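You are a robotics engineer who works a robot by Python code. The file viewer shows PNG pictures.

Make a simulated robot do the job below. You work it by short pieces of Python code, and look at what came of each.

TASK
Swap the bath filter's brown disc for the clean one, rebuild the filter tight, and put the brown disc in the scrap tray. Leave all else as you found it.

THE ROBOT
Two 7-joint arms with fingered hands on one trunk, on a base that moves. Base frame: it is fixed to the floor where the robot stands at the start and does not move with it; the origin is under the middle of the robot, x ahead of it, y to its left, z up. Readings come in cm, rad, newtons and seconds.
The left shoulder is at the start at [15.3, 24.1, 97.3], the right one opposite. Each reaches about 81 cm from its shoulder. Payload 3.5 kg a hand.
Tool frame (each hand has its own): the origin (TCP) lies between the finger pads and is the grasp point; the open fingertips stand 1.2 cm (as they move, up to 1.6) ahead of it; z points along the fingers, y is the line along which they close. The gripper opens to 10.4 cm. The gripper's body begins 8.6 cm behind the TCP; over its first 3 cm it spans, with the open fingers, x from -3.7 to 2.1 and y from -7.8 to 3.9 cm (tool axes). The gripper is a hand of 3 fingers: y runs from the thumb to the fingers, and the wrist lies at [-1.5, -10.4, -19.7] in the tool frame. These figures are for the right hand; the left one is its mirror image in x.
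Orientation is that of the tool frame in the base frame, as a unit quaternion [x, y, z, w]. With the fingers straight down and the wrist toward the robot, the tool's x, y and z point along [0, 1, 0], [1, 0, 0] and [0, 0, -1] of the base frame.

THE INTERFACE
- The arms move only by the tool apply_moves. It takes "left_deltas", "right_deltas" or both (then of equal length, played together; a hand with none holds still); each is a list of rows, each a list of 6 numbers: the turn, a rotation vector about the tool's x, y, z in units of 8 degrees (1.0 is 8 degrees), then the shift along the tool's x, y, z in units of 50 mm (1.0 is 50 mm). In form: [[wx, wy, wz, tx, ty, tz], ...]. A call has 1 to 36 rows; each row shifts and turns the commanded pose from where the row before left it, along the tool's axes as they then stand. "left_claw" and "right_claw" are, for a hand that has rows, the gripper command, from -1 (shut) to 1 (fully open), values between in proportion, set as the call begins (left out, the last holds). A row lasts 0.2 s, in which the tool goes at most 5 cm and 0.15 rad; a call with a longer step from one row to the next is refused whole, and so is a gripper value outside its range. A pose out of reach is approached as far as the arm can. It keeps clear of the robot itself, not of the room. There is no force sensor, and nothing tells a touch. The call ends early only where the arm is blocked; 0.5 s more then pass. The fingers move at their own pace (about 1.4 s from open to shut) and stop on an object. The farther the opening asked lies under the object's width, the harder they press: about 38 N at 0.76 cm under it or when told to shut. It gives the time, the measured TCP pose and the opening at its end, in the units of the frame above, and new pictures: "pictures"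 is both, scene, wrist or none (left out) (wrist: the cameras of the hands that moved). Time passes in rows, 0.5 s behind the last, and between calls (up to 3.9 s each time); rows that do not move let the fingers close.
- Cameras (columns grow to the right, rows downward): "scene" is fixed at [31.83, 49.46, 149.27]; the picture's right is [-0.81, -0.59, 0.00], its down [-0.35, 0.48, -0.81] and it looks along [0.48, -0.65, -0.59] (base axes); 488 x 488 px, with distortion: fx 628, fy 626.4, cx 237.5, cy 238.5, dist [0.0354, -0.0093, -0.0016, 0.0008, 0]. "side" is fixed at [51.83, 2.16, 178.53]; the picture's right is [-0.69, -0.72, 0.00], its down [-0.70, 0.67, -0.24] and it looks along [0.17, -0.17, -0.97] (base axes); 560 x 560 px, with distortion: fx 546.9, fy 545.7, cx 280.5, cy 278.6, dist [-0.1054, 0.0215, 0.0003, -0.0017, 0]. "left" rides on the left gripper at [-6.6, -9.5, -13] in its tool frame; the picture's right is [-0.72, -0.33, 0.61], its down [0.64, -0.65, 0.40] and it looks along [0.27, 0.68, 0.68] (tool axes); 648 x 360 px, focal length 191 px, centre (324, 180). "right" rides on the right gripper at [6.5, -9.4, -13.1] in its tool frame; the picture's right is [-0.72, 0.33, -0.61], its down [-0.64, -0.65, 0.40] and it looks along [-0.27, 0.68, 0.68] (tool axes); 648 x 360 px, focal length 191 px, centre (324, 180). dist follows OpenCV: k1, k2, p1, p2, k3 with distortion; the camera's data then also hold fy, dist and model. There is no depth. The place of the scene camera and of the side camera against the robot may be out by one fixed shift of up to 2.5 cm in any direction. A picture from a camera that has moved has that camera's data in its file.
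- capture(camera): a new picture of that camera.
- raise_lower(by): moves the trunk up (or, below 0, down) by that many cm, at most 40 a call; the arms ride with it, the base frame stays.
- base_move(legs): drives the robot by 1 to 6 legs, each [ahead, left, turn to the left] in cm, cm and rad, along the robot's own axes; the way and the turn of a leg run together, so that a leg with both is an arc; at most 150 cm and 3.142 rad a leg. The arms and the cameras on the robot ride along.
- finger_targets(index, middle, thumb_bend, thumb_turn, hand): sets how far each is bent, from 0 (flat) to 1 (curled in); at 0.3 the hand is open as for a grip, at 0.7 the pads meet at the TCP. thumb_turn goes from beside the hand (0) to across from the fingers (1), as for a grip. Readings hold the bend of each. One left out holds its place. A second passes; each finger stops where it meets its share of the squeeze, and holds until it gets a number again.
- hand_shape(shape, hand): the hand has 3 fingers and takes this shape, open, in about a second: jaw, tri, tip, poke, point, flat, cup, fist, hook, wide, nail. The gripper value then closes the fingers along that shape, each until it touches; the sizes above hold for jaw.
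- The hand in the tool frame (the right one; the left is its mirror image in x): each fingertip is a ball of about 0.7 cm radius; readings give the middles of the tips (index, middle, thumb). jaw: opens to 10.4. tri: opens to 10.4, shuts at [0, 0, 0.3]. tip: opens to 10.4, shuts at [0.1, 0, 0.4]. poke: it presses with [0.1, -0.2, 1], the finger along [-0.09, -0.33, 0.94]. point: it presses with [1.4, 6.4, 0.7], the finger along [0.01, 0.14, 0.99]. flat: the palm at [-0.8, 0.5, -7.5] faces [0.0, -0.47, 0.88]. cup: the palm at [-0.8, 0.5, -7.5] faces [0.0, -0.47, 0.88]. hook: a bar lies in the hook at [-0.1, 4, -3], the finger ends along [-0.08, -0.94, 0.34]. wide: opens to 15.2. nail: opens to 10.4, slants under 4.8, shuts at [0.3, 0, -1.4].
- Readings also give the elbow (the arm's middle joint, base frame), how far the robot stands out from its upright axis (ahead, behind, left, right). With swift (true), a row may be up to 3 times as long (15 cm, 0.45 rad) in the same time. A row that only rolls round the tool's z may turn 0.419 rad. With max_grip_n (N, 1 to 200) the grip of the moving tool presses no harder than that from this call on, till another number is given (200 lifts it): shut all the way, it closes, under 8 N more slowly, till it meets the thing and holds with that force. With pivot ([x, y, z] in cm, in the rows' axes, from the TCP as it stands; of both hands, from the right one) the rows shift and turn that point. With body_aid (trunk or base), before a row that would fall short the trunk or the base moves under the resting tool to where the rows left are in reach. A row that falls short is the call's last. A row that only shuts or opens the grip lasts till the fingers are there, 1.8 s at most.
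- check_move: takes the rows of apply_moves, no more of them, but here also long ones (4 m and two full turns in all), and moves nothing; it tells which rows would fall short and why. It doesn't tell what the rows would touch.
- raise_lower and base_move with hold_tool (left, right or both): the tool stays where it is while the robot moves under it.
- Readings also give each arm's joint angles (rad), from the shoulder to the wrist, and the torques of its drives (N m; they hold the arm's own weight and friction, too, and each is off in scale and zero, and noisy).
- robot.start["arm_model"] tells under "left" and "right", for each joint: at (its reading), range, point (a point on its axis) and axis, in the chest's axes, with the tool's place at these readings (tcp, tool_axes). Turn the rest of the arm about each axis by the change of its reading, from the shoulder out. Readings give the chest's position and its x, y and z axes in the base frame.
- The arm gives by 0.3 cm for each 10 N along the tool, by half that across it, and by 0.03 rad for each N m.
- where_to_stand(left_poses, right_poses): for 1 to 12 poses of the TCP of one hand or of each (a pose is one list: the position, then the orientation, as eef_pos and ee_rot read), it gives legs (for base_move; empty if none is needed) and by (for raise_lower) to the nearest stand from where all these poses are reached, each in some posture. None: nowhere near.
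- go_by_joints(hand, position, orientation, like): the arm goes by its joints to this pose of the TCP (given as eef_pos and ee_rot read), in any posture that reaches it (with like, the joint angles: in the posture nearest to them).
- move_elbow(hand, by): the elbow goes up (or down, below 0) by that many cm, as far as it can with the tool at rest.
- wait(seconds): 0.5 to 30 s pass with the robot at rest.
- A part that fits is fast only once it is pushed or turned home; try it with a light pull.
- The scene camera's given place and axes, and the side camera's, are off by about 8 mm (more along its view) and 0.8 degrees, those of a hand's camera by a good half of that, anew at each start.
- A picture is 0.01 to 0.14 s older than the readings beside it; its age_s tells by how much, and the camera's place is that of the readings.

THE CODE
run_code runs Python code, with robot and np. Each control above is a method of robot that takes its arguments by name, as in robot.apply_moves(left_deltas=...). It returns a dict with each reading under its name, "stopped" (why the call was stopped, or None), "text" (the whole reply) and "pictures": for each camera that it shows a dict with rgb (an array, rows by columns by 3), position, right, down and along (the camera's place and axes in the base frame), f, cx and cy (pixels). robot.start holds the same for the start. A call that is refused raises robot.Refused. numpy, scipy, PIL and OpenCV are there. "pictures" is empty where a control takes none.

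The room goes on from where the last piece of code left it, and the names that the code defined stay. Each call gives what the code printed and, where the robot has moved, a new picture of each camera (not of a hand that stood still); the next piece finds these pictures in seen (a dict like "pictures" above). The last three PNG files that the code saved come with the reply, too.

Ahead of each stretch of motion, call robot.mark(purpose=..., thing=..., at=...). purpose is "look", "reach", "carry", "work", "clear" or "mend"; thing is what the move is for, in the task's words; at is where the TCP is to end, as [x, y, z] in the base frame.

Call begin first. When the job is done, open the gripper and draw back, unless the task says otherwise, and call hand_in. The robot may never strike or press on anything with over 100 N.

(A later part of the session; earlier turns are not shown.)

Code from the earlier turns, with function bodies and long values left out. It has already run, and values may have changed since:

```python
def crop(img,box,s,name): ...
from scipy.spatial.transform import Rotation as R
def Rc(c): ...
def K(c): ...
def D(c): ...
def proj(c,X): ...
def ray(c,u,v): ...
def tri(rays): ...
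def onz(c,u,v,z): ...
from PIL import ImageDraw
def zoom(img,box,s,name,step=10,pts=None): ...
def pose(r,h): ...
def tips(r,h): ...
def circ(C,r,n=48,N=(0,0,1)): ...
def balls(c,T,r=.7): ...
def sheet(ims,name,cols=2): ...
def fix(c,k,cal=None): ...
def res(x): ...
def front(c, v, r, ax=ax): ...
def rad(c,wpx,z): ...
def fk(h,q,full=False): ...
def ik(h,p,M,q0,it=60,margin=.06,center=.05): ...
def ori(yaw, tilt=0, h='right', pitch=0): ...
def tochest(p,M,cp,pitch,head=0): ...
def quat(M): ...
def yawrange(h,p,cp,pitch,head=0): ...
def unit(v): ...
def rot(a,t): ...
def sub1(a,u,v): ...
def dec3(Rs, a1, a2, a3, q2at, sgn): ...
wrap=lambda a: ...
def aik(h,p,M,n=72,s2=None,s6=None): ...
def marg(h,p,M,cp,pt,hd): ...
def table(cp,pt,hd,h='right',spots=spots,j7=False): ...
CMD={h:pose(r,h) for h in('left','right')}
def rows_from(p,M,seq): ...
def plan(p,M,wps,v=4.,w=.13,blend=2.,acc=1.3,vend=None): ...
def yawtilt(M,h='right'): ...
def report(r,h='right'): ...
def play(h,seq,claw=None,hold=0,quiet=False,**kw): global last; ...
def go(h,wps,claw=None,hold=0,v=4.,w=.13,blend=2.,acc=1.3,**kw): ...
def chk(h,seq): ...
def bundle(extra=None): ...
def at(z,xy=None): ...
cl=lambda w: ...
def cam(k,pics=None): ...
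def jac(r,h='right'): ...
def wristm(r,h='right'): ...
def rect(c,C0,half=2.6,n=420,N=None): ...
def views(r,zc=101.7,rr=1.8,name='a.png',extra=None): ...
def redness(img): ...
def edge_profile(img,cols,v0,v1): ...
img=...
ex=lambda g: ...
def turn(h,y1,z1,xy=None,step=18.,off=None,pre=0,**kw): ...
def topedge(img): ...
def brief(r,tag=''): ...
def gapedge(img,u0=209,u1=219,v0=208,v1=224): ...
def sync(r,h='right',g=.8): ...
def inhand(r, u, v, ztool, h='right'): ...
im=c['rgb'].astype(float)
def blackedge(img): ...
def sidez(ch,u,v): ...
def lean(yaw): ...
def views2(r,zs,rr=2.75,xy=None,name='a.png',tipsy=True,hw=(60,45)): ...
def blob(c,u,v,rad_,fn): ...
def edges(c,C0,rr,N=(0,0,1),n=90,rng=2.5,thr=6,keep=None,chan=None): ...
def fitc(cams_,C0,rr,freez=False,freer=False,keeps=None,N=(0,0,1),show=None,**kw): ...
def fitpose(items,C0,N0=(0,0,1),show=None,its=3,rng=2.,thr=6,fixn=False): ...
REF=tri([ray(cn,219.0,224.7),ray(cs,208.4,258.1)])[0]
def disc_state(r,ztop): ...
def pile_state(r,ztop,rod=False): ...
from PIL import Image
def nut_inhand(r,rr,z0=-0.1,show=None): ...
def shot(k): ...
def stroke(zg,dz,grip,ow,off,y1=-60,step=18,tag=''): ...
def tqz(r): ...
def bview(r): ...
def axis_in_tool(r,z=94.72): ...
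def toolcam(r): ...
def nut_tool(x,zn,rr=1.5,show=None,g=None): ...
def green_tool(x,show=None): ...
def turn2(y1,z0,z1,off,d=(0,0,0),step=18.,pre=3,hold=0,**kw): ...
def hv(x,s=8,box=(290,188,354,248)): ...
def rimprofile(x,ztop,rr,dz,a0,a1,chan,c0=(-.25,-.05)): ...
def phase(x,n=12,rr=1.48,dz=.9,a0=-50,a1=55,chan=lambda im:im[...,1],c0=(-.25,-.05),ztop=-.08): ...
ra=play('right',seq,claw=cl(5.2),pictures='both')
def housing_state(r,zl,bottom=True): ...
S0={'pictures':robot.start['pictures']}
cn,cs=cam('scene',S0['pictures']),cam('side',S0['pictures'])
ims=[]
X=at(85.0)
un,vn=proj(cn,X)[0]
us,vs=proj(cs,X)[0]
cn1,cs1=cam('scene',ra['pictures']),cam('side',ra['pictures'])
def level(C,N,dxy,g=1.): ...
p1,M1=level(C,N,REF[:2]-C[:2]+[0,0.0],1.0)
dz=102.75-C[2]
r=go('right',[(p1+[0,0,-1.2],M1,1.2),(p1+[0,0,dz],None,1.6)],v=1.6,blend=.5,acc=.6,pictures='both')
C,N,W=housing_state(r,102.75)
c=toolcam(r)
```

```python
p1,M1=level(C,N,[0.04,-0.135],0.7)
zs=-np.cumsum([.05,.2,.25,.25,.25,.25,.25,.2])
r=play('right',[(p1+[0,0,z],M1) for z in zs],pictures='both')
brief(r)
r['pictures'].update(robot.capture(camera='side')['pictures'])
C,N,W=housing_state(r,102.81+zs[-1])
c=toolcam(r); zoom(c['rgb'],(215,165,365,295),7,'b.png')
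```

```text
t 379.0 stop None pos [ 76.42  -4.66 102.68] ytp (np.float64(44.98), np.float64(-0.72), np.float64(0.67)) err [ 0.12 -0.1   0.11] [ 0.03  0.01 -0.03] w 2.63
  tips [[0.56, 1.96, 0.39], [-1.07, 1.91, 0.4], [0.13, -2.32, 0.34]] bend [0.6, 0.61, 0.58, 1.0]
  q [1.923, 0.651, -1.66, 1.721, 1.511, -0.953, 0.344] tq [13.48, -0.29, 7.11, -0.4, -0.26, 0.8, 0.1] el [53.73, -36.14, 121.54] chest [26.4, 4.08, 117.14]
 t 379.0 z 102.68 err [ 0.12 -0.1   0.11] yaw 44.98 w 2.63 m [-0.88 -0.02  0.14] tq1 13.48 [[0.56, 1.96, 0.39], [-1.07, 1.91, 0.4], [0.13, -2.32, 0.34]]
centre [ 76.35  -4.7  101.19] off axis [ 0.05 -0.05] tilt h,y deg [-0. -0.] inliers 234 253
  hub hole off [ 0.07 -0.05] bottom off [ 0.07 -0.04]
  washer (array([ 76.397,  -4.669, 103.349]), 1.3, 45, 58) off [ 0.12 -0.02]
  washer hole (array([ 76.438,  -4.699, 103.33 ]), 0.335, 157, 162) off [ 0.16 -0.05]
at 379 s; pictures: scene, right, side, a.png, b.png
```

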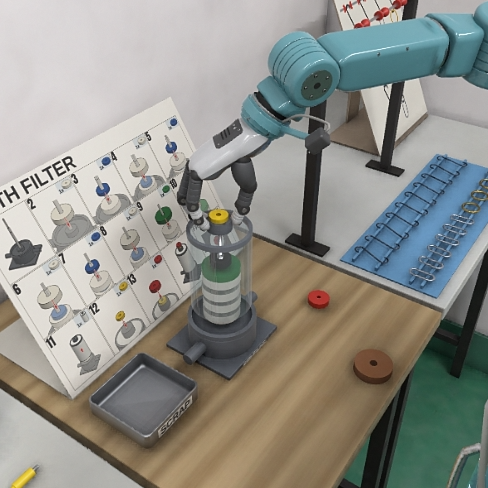

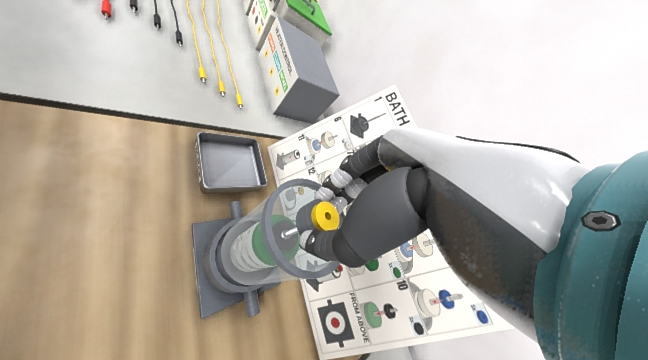

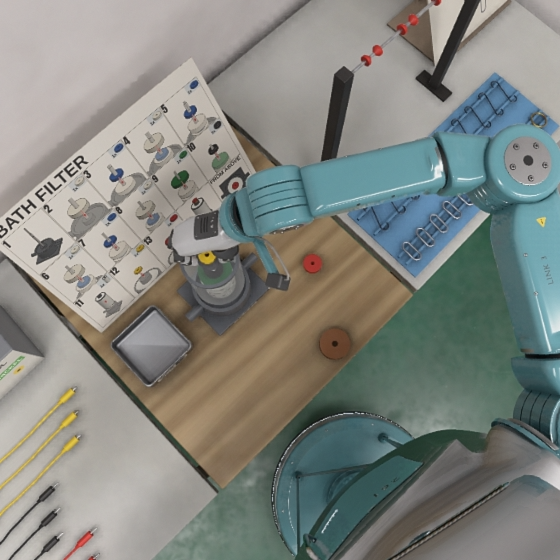

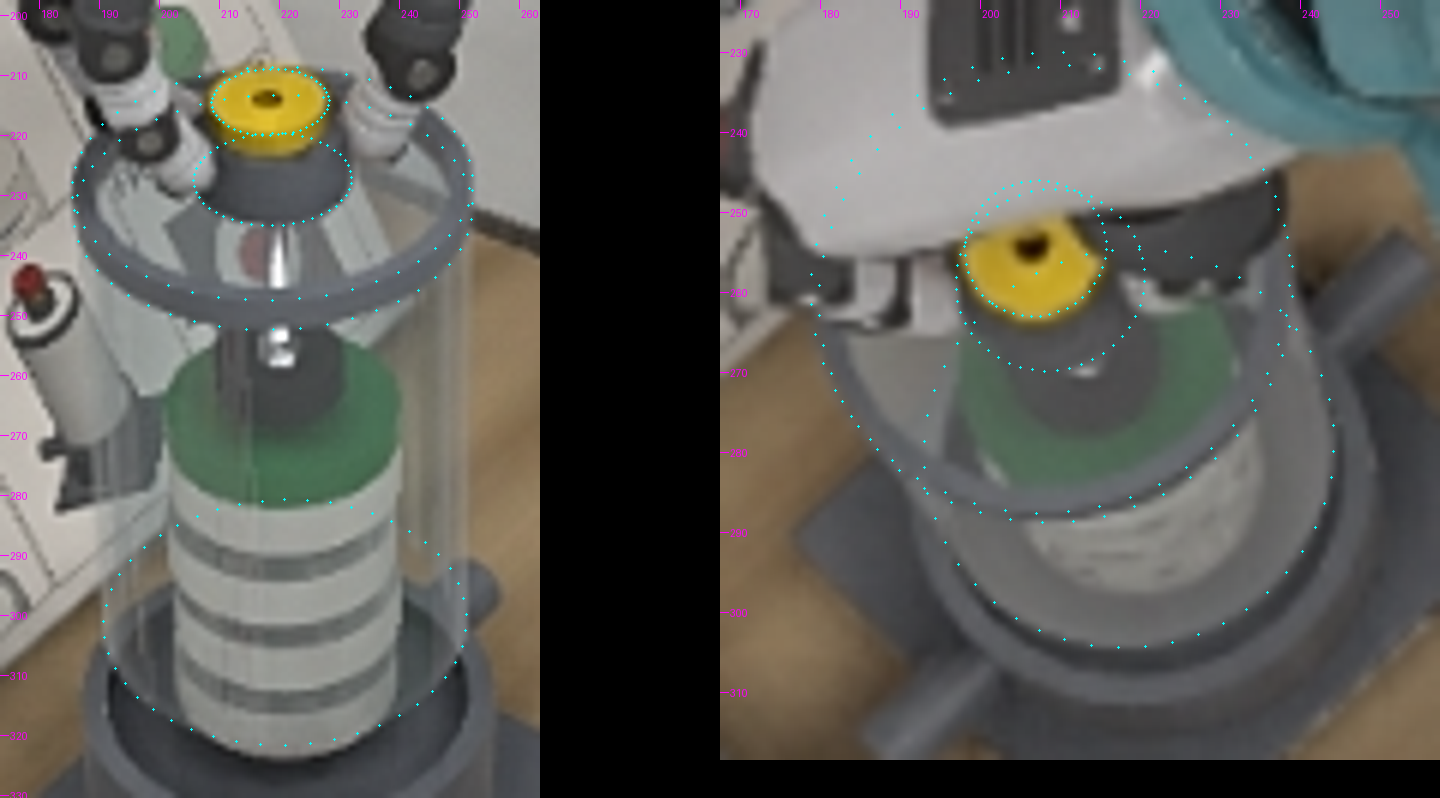

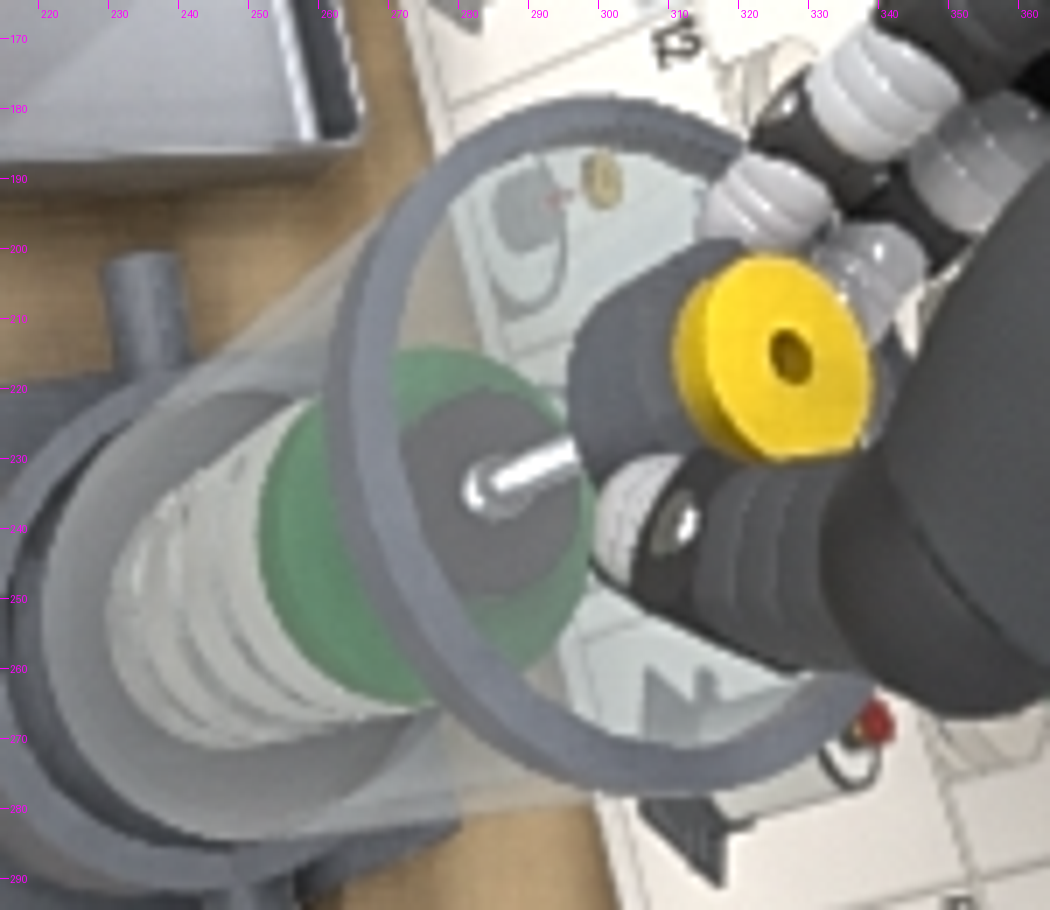

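```python
p1,M1=CMD['right']; p1=p1+[-0.09,0.035,0]
zs=-np.cumsum([.15,.3,.3,.3,.22,.2,.2,.2,.15,.08])
r=play('right',[(p1+[0,0,z],M1) for z in zs],pictures='both')
brief(r)
r['pictures'].update(robot.capture(camera='side')['pictures'])
C,N,W=housing_state(r,101.19+zs[-1])
c=toolcam(r); zoom(c['rgb'],(215,165,365,295),7,'b.png')
```

```text
t 381.2 stop None pos [ 76.24  -4.7  100.61] ytp (np.float64(45.08), np.float64(-0.61), np.float64(0.62)) err [ 0.03 -0.17  0.14] [0.07 0.12 0.08] w 2.56
  tips [[0.67, 1.9, 0.36], [-1.07, 1.91, 0.4], [0.13, -2.32, 0.34]] bend [0.61, 0.61, 0.59, 1.0]
  q [1.885, 0.654, -1.674, 1.735, 1.463, -0.922, 0.363] tq [13.49, 0.0, 6.99, 0.13, -0.19, 0.69, 0.12] el [53.68, -35.97, 120.37] chest [26.41, 4.08, 117.14]
 t 381.2 z 100.61 err [ 0.03 -0.17  0.14] yaw 45.08 w 2.56 m [-0.76  0.02  0.13] tq1 13.49 [[0.67, 1.9, 0.36], [-1.07, 1.91, 0.4], [0.13, -2.32, 0.34]]
centre [76.23 -4.69 99.07] off axis [-0.07 -0.04] tilt h,y deg [-0.3 -1.1] inliers 210 242
  hub hole off [-0.05 -0.04] bottom off [0.1  0.17]
  washer (array([ 76.22 ,  -4.626, 101.503]), 1.3, 43, 64) off [-0.06  0.02]
  washer hole (array([ 76.317,  -4.682, 101.283]), 0.335, 131, 156) off [ 0.04 -0.03]
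at 381 s; pictures: scene, right, side, a.png, b.png
```

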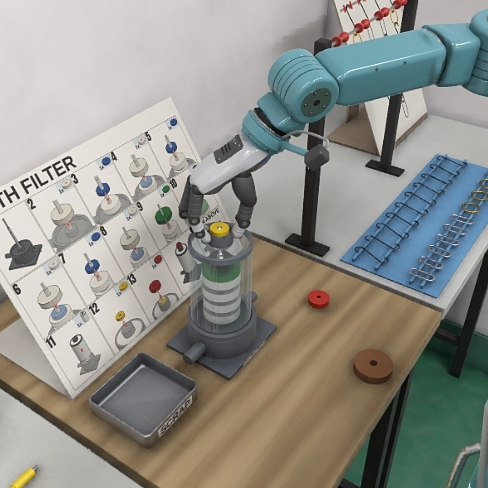

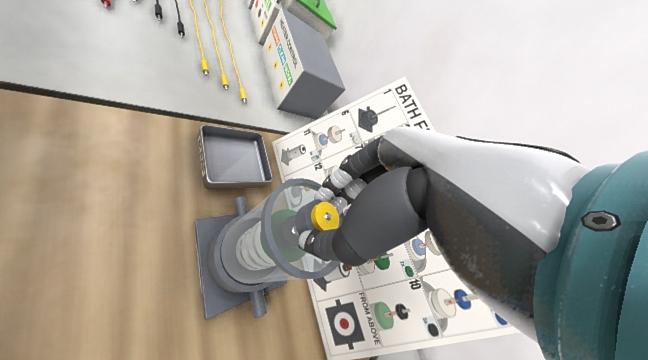

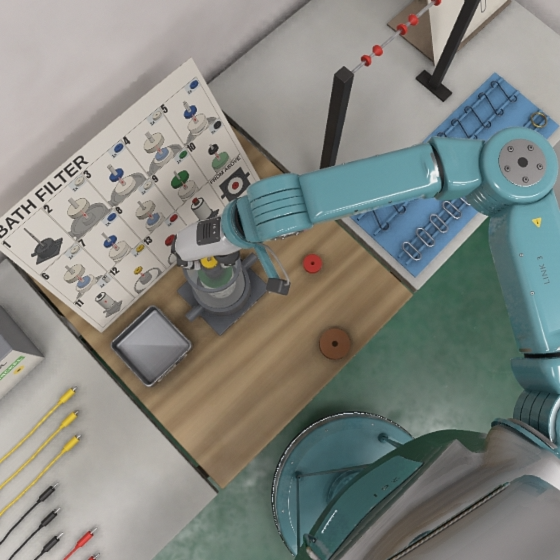

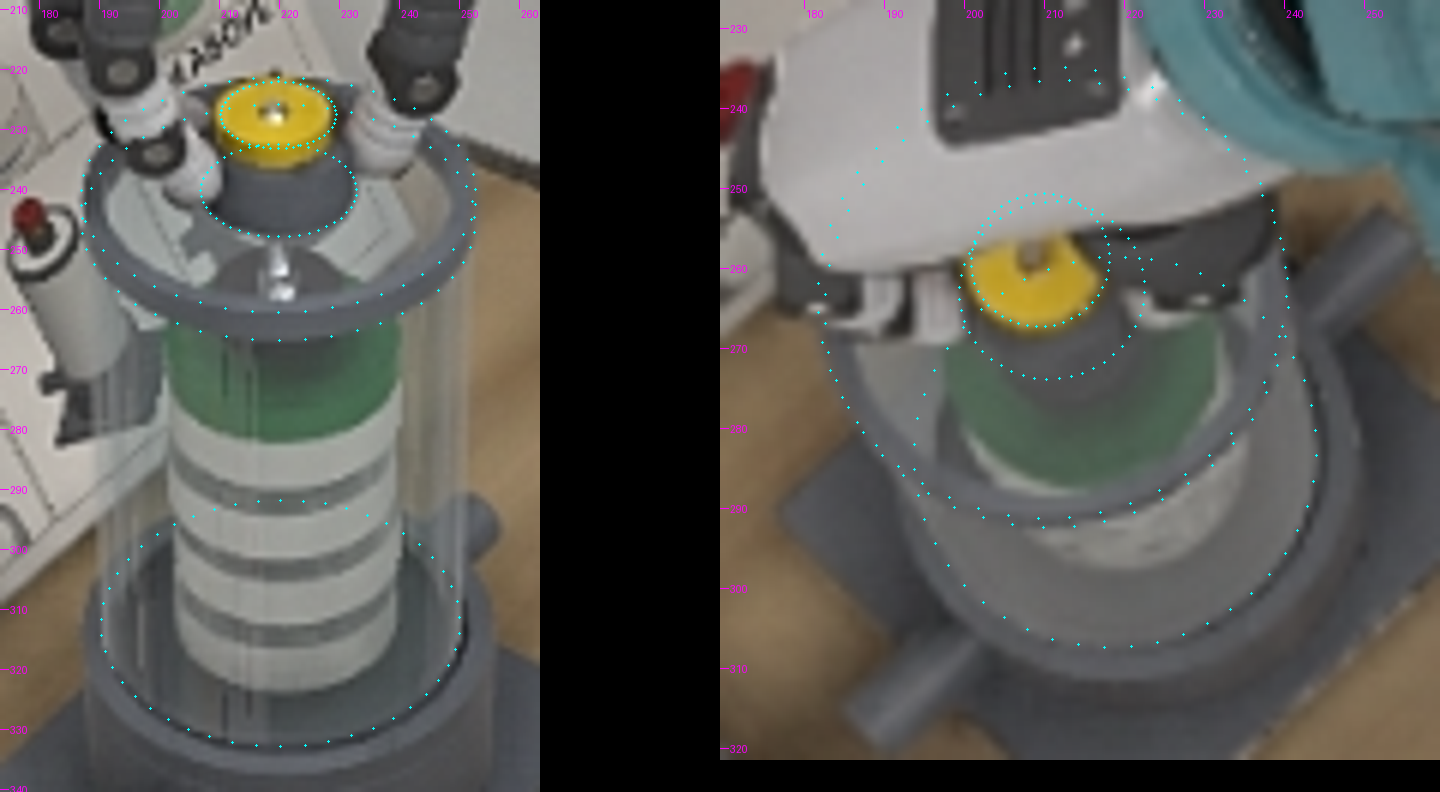

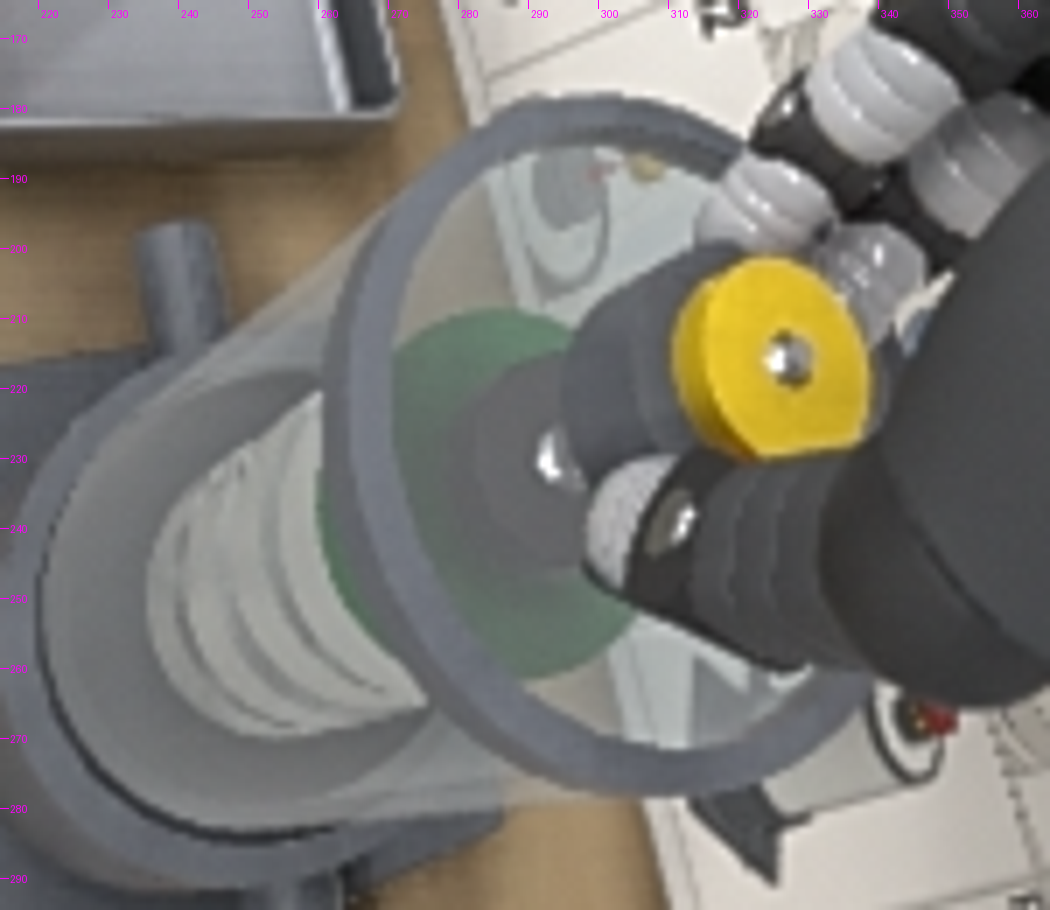

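```python
from scipy.ndimage import map_coordinates
c=toolcam(r); p,M_=pose(r,'right')
ztb=13.36+1.5; zr=ztb+(C[2]-13.36-85.48)
print(ztb,zr)
import matplotlib
img=c['rgb'].astype(float).mean(2)
rs=np.linspace(3.6,5.5,191); angs=np.arange(-110,70,1.)
pol=np.zeros((len(rs),len(angs)))
for j,a in enumerate(np.radians(angs)):
    uv=proj(c,np.c_[0+rs*np.cos(a),-.1+rs*np.sin(a),np.full(len(rs),zr)]); pol[:,j]=map_coordinates(img,[uv[:,1],uv[:,0]],order=3)
im=Image.fromarray(np.clip((pol-30)*2,0,255).astype(np.uint8)).resize((len(angs)*6,len(rs)*3),Image.BICUBIC).convert('RGB'); dr=ImageDraw.Draw(im)
for j,a in enumerate(angs):
    if a%20==0: dr.text((j*6,2),str(int(a)),fill=(255,0,255))
for i,x in enumerate(rs):
    if i%10==0: dr.text((2,i*3-4),'%.1f'%x,fill=(255,0,255))
im.save('a.png')
cs=cam('side',r['pictures']); cn=cam('scene',r['pictures']); s0=cam('side',S0['pictures']); n0=cam('scene',S0['pictures'])
sheet([zoom(cs['rgb'],(182,255,256,318),10,None),zoom(s0['rgb'],(182,255,256,318),10,None),zoom(cn['rgb'],(182,290,256,345),10,None),zoom(n0['rgb'],(182,290,256,345),10,None)],'b.png',2)
```

```text
14.86 15.087971890792716
Traceback (most recent call last):
  File "code117", line 5, in <module>
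    import matplotlib
ModuleNotFoundError: No module named 'matplotlib'
at 381 s; pictures: none, as the robot has not moved
```

```python
img=c['rgb'].astype(float).mean(2)
rs=np.linspace(3.6,5.5,191); angs=np.arange(-150,70,1.)
pol=np.zeros((len(rs),len(angs)))
for j,a in enumerate(np.radians(angs)):
    uv=proj(c,np.c_[0+rs*np.cos(a),-.1+rs*np.sin(a),np.full(len(rs),zr)]); pol[:,j]=map_coordinates(img,[uv[:,1],uv[:,0]],order=3)
im=Image.fromarray(np.clip((pol-30)*2,0,255).astype(np.uint8)).resize((len(angs)*6,len(rs)*3),Image.BICUBIC).convert('RGB'); dr=ImageDraw.Draw(im)
for j,a in enumerate(angs):
    if a%20==0: dr.text((j*6,2),str(int(a)),fill=(255,0,255))
for i,x in enumerate(rs):
    if i%10==0: dr.text((2,i*3-4),'%.1f'%x,fill=(255,0,255))
im.save('a.png')
cs=cam('side',r['pictures']); cn=cam('scene',r['pictures']); s0=cam('side',S0['pictures']); n0=cam('scene',S0['pictures'])
sheet([zoom(cs['rgb'],(182,255,256,318),10,None),zoom(s0['rgb'],(182,255,256,318),10,None),zoom(cn['rgb'],(182,290,256,345),10,None),zoom(n0['rgb'],(182,290,256,345),10,None)],'b.png',2)
```

```text
at 381 s; pictures: a.png, b.png
```

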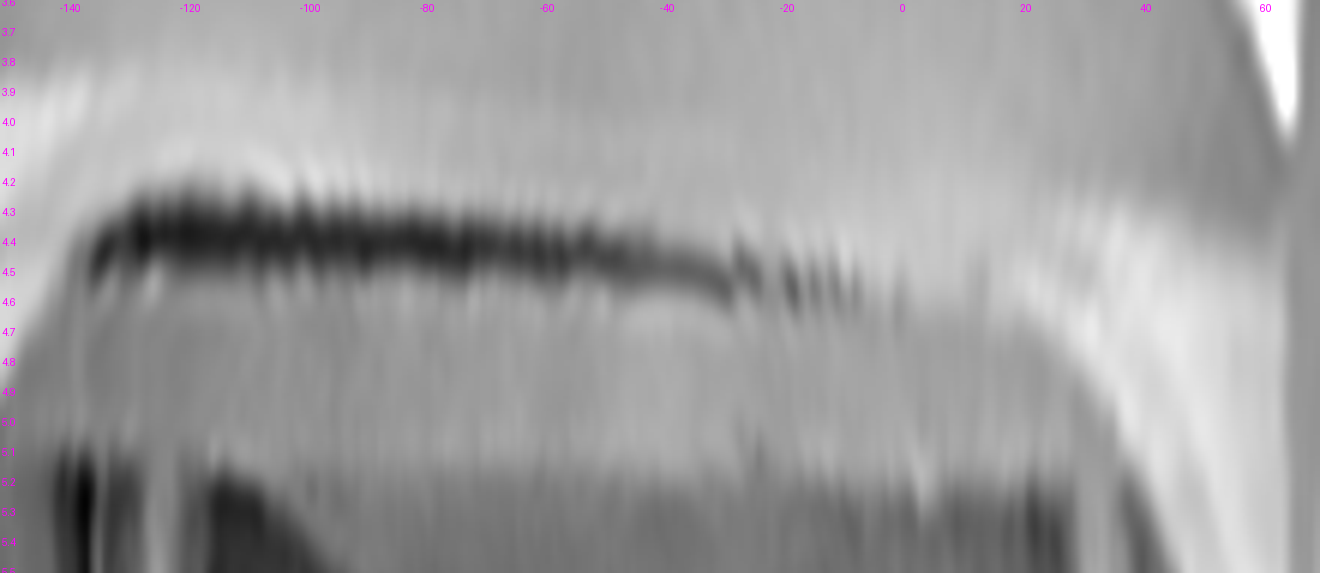

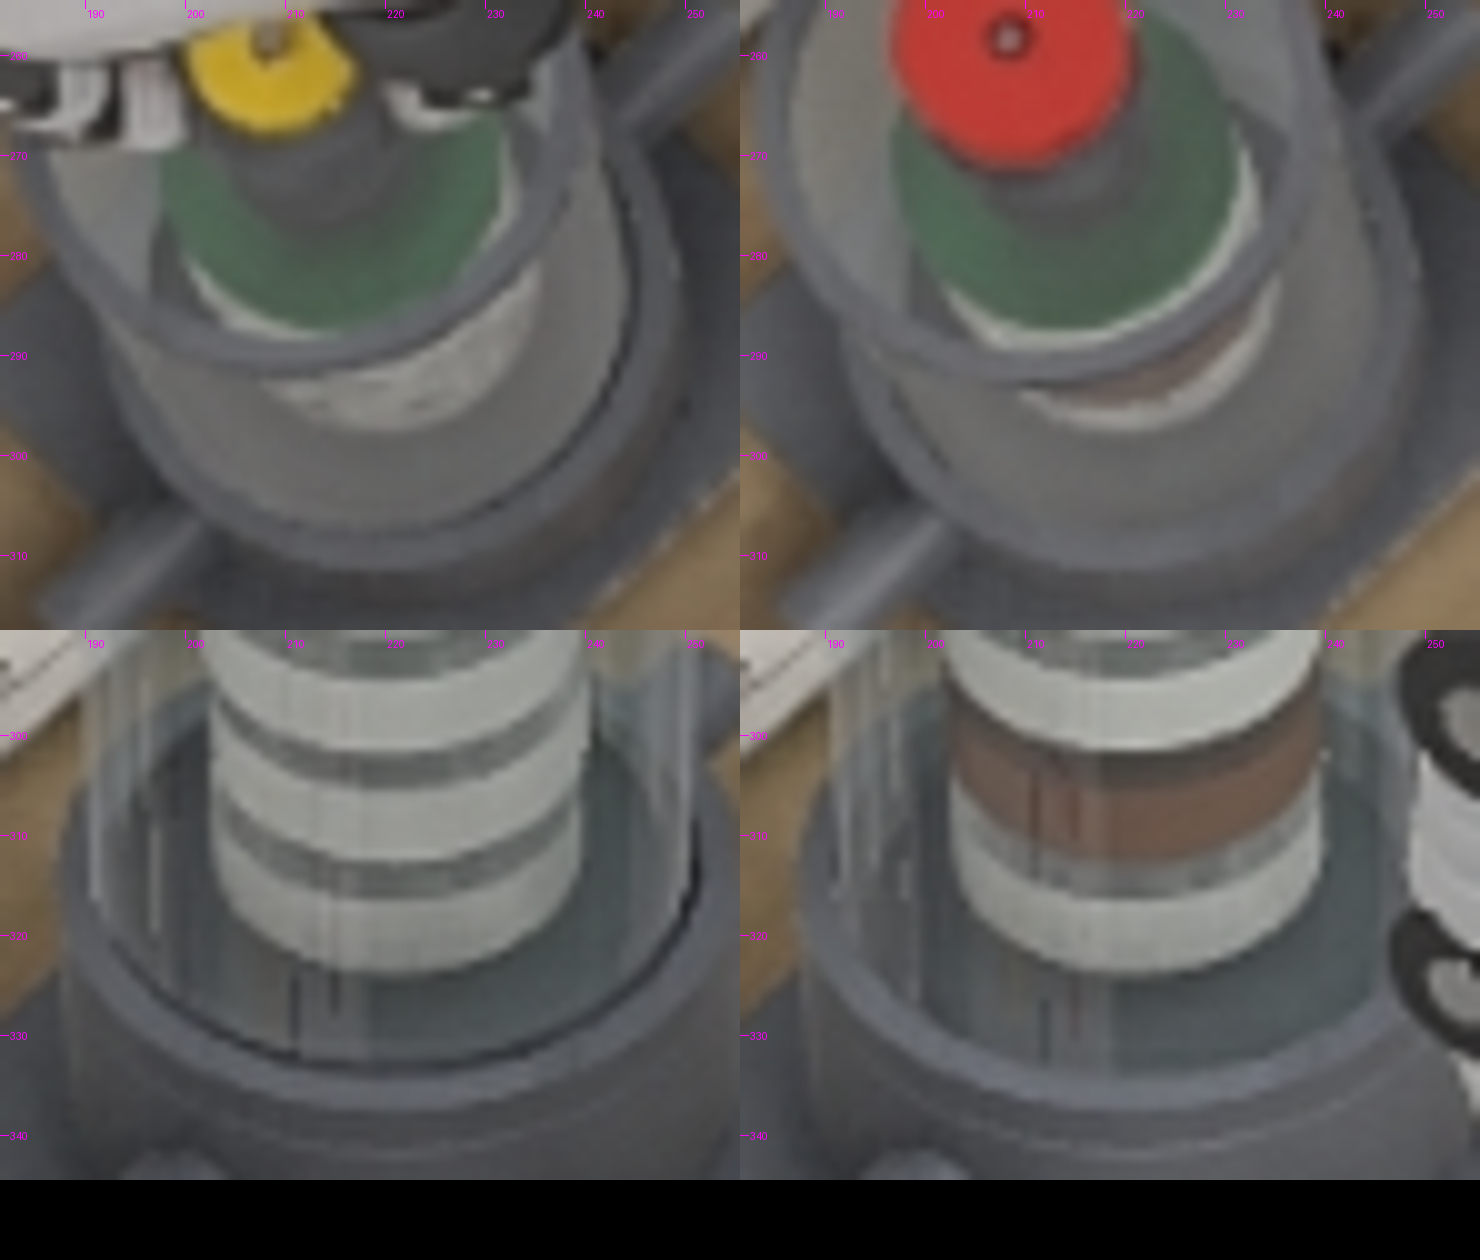

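```python
Ne=unit(np.array([-.06,-.12,13.36]))
p1,M1=level(C,Ne,[0.02,0.01],1.0)
zs=-np.cumsum([.02,.1,.15,.2,.2,.2,.18,.12])
r=play('right',[(p1+[0,0,z],M1) for z in zs],pictures='both')
brief(r)
r['pictures'].update(robot.capture(camera='side')['pictures'])
C,N,W=housing_state(r,98.0,bottom=False)
cs=cam('side',r['pictures']); cn=cam('scene',r['pictures'])
sheet([zoom(cs['rgb'],(182,255,256,318),10,None),zoom(s0['rgb'],(182,255,256,318),10,None),zoom(cn['rgb'],(182,290,256,345),10,None),zoom(n0['rgb'],(182,290,256,345),10,None)],'b.png',2)
```

```text
t 383.2 stop None pos [76.26 -4.55 99.56] ytp (np.float64(45.08), np.float64(-0.57), np.float64(0.11)) err [ 0.03 -0.05  0.26] [0.25 0.25 0.07] w 2.56
  tips [[0.67, 1.9, 0.36], [-1.07, 1.91, 0.4], [-0.02, -2.25, 0.27]] bend [0.61, 0.61, 0.59, 1.0]
  q [1.902, 0.648, -1.716, 1.733, 1.471, -0.895, 0.368] tq [12.78, -0.57, 6.54, -0.36, -0.23, 0.57, 0.08] el [54.1, -36.01, 120.66] chest [26.56, 3.93, 116.87]
 t 383.2 z 99.56 err [ 0.03 -0.05  0.26] yaw 45.08 w 2.56 m [-0.66 -0.06  0.14] tq1 12.78 [[0.67, 1.9, 0.36], [-1.07, 1.91, 0.4], [-0.02, -2.25, 0.27]]
centre [76.25 -4.66 97.99] off axis [-0.05 -0.01] tilt h,y deg [-0.3 -0. ] inliers 170 179
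  hub hole off [-0.03 -0.01] bottom off [-0.07  0.04]
  washer (array([ 76.334,  -4.616, 100.206]), 1.3, 46, 54) off [0.05 0.03]
  washer hole (array([ 76.421,  -4.653, 100.146]), 0.335, 132, 159) off [ 0.14 -0.  ]
at 383 s; pictures: scene, right, side, a.png, b.png
```

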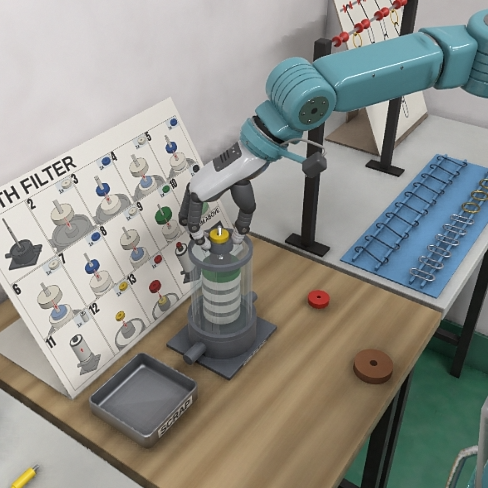

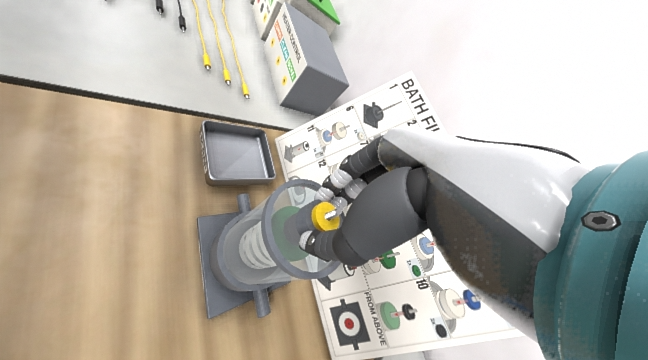

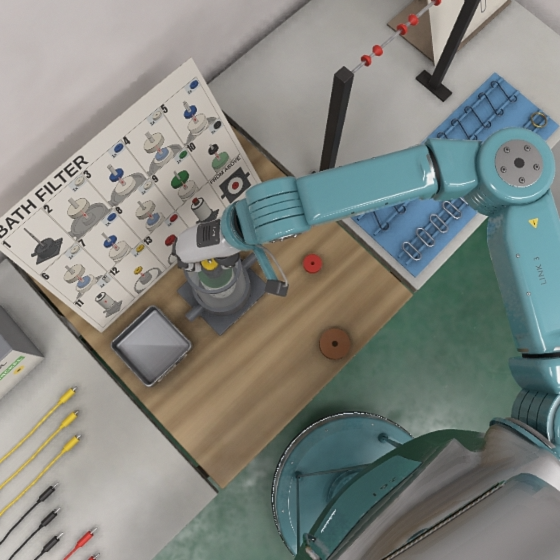

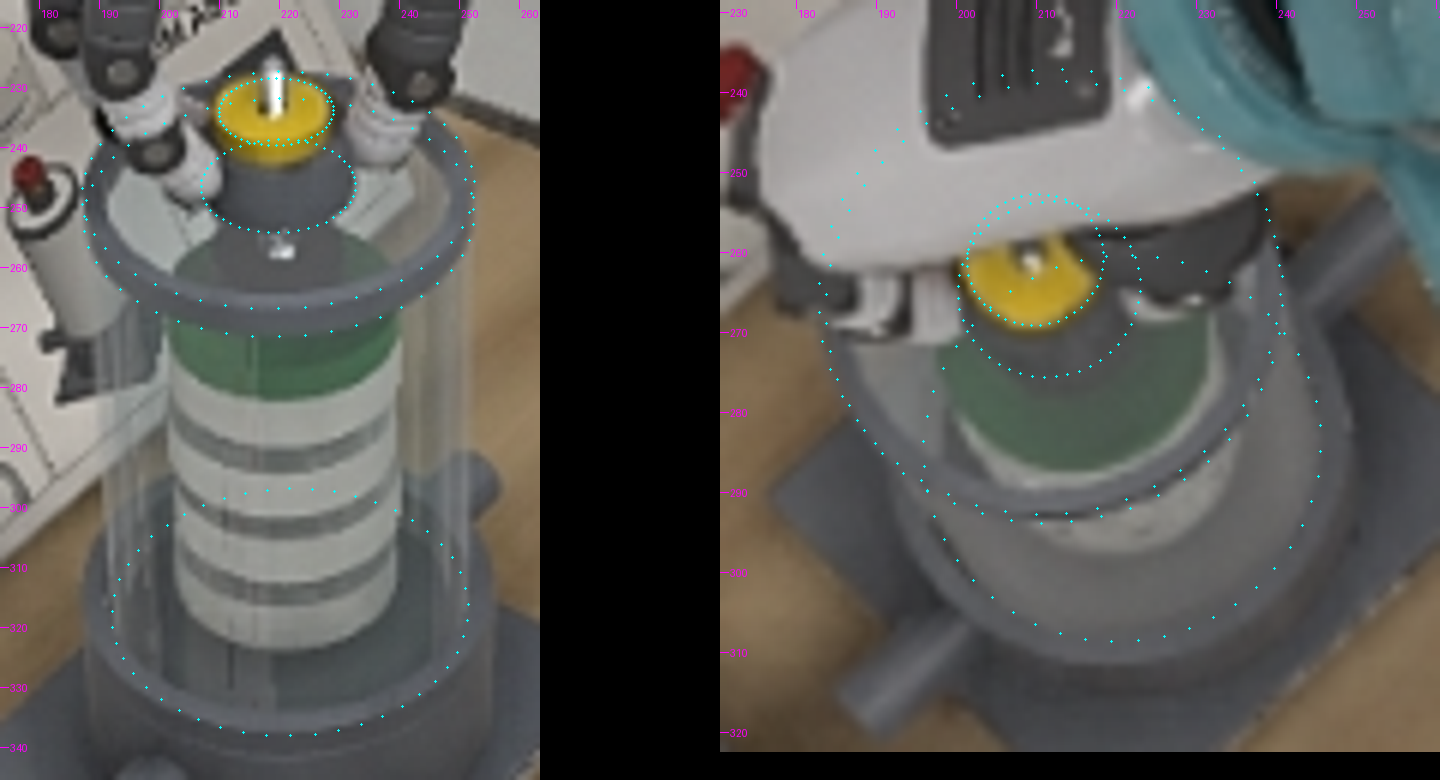

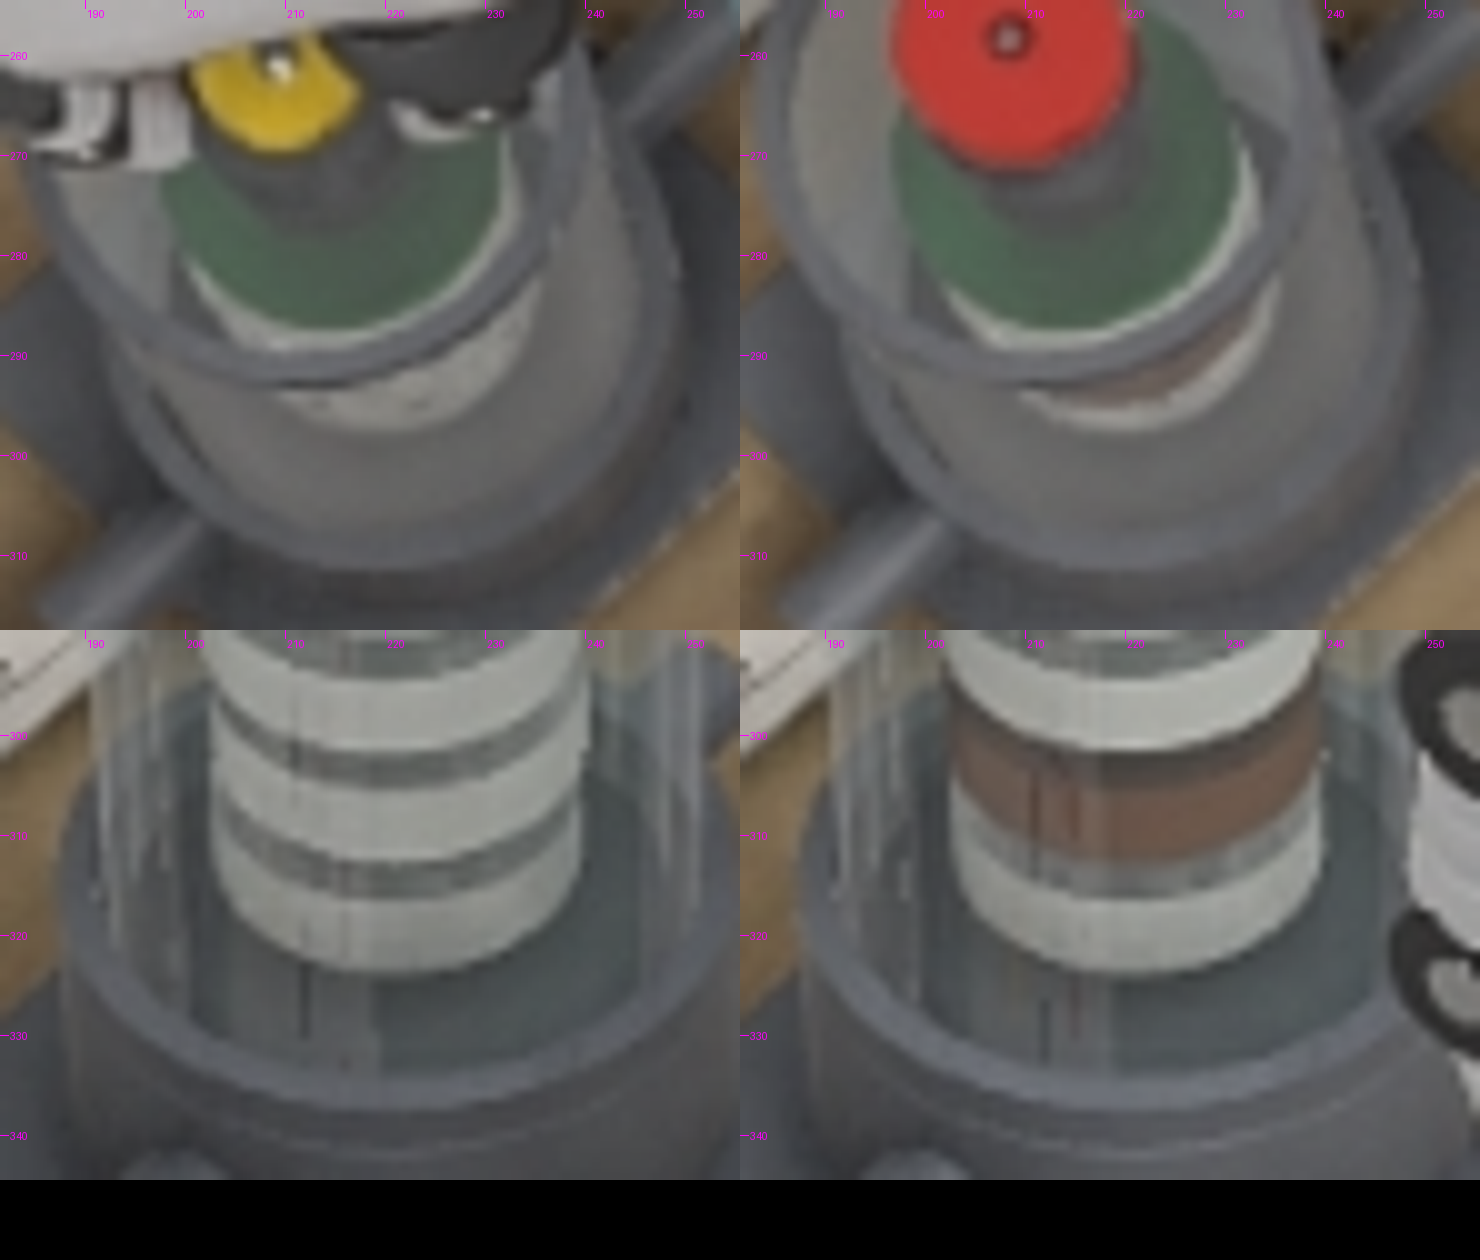

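```python
ims=[]; X2=np.array([68.22,-19.99,81.6]); un,vn=proj(cn,X2)[0]; us,vs=proj(cs,X2)[0]
RN=fitc([cn,cs],X2,1.8,freez=True,keeps=[lambda u,v:v<vn,lambda u,v:v<vs+2]); print(RN)
sync(r,g=.4)
p0,M_=CMD['right']
robot.mark(purpose='clear',thing='filter housing',at=[float(p0[0]),float(p0[1]),104.5])
r=play('right',[(p0,M_)],claw=cl(5.2),hold=2,quiet=True); print(r['right_width'])
Mr=ori(55); offr=np.array([-.15,-.06,0]); pr=np.r_[RN[0][:2],81.6]-Mr@offr
robot.mark(purpose='reach',thing='red nut',at=[float(x) for x in pr])
seq=plan(p0,M_,[(np.r_[p0[:2],105.0],None,2.6),(np.r_[pr[:2]+[1.5,3],102.5],ori(52)),(np.r_[pr[:2],88],Mr),(pr,None,1.9)],v=4.,blend=2.2)
chk('right',seq)
for p,M in seq: print(p.round(1),np.round(yawtilt(M),0),(p+M@[-1.5,-10.4,-19.7]).round(0))
r=play('right',seq,pictures='both')
r['pictures'].update(robot.capture(camera='side')['pictures'])
views2(r,[81.6],rr=1.8,xy=RN[0][:2])
c=toolcam(r); ims=[]
print(fitc([c],[-.15,-.06,0],1.8,show=ims,rng=3.),fitc([c],[-.15,-.06,0],.33,show=ims,rng=3.,freer=True)); sheet(ims,'b.png',2)
```

```text
(array([ 68.218, -19.974,  81.602]), 1.8, 95, 96)
5.2
15 every row is in reach
right fingertips at the last pose, as now bent (base frame): [[69.5, -16.7, 81.1], [70.9, -17.7, 81.1], [66.1, -22.6, 81.2]]
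[ 76.2  -4.5 100.3] [45. -1.  0.] [ 70. -13. 120.]
[ 76.2  -4.5 102.5] [45. -1.  0.] [ 70. -13. 122.]
[ 76.   -5.  104.4] [45. -1.  0.] [ 69. -13. 124.]
[ 74.7  -7.4 104.4] [47. -1.  0.] [ 68. -16. 124.]
[ 72.9 -10.8 103.7] [49. -0.  0.] [ 67. -20. 123.]
[ 71.  -14.2 103. ] [51. -0.  0.] [ 66. -23. 123.]
[ 69.6 -16.9 101.4] [52. -0.  0.] [ 64. -26. 121.]
[ 69.1 -17.8  97.7] [53. -0. -0.] [ 64. -27. 117.]
[ 68.7 -18.6  93.9] [54. -0. -0.] [ 64. -28. 114.]
[ 68.4 -19.4  90.3] [55. -0. -0.] [ 64. -29. 110.]
[ 68.2 -19.7  87.9] [55. -0. -0.] [ 63. -29. 108.]
[ 68.1 -19.8  86. ] [55. -0. -0.] [ 63. -29. 106.]
[ 68.1 -19.8  84.2] [55. -0. -0.] [ 63. -29. 104.]
[ 68.1 -19.8  82.4] [55. -0. -0.] [ 63. -29. 102.]
[ 68.1 -19.8  81.6] [55. -0. -0.] [ 63. -29. 101.]
t 388.7 stop None pos [ 68.09 -19.76  81.46] ytp (np.float64(54.83), np.float64(0.07), np.float64(0.22)) err [-0.04  0.08 -0.14] [ 0.22 -0.07 -0.17] w 5.2
  tips [[0.68, 3.3, 0.39], [-1.09, 3.33, 0.41], [0.08, -3.45, 0.29]] bend [0.5, 0.5, 0.51, 1.0]
  q [1.527, 1.11, -1.845, 1.866, 1.506, -0.531, -0.257] tq [9.99, 1.64, 5.84, 1.83, 0.05, 0.45, 0.12] el [43.94, -45.69, 112.76] chest [26.46, 3.89, 116.89]
(array([-0.435, -0.021,  0.   ]), 1.8, 46, 88) (array([-0.417, -0.034,  0.   ]), 0.308, 90, 90)
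at 389 s; pictures: scene, right, side, a.png, b.png
```

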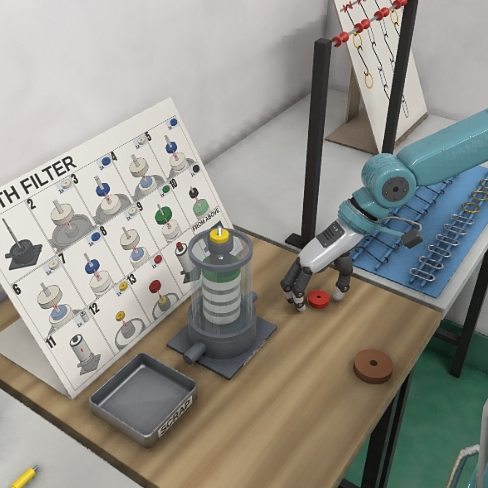

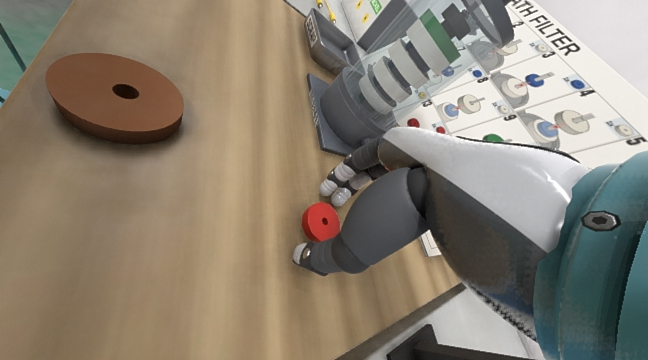

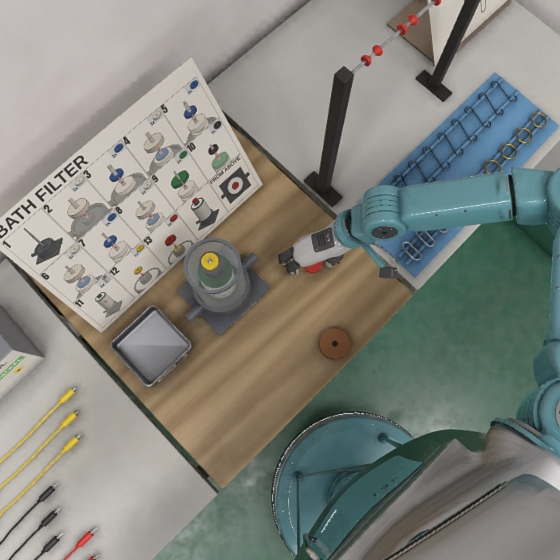

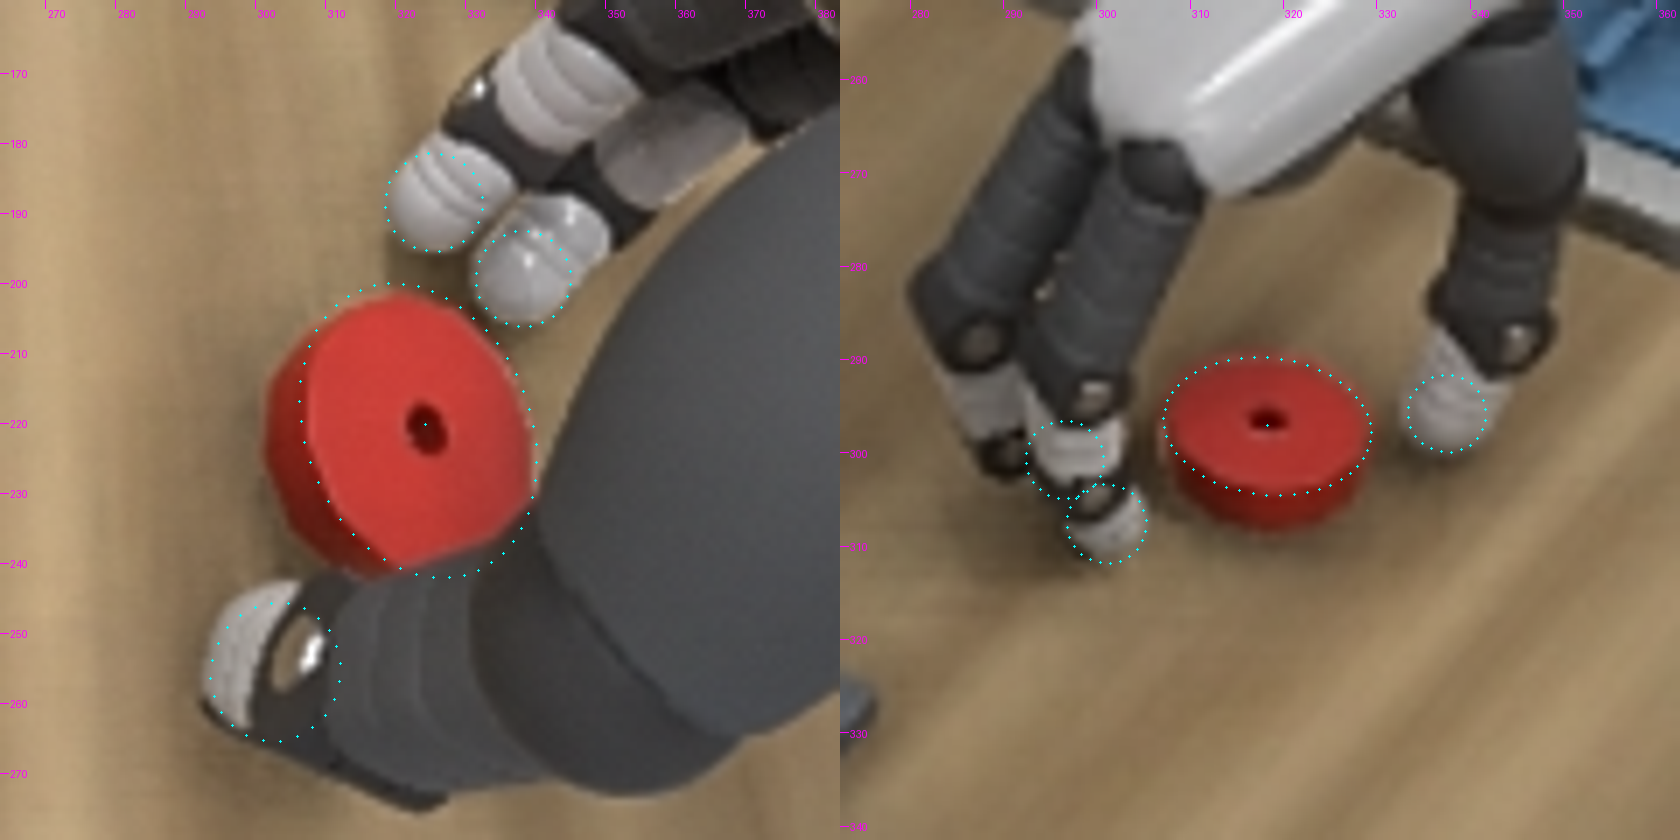

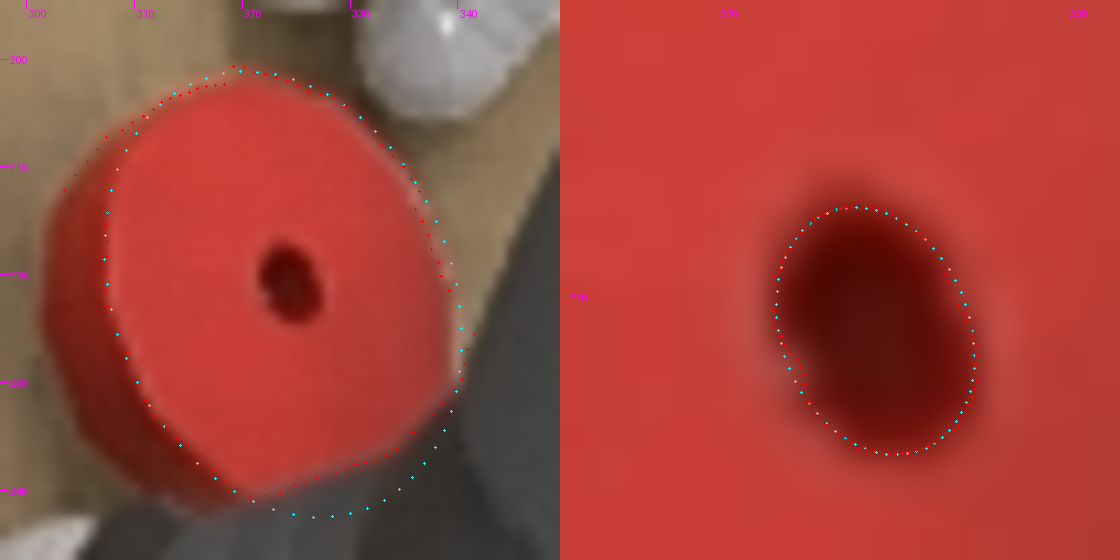

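```python
p0,M_=CMD['right']
r=play('right',[(p0+M_@[-.12,-.03,-.02],M_),(p0+M_@[-.22,-.06,-.05],M_)],claw=-1,hold=3,max_grip_n=14,pictures='both')
views2(r,[81.6],rr=1.8,xy=RN[0][:2])
c=toolcam(r); ims=[]
RH=fitc([c],[-.15,-.06,-.08],.31,show=ims,rng=3.); print(RH)
```

```text
t 390.1 stop None pos [ 68.17 -19.98  81.57] ytp (np.float64(54.83), np.float64(0.07), np.float64(0.22)) err [-0.11  0.03 -0.08] [ 0.22 -0.07 -0.17] w 2.69
  tips [[0.61, 1.91, 0.38], [-1.22, 2.15, 0.41], [0.02, -2.32, 0.3]] bend [0.6, 0.59, 0.59, 1.0]
  q [1.529, 1.112, -1.841, 1.862, 1.518, -0.534, -0.269] tq [9.14, 1.08, 5.71, 1.55, 0.1, 0.53, 0.06] el [43.94, -45.69, 112.76] chest [26.46, 3.88, 116.89]
(array([-0.164, -0.027, -0.08 ]), 0.31, 90, 90)
at 390 s; pictures: scene, right, side, a.png
```

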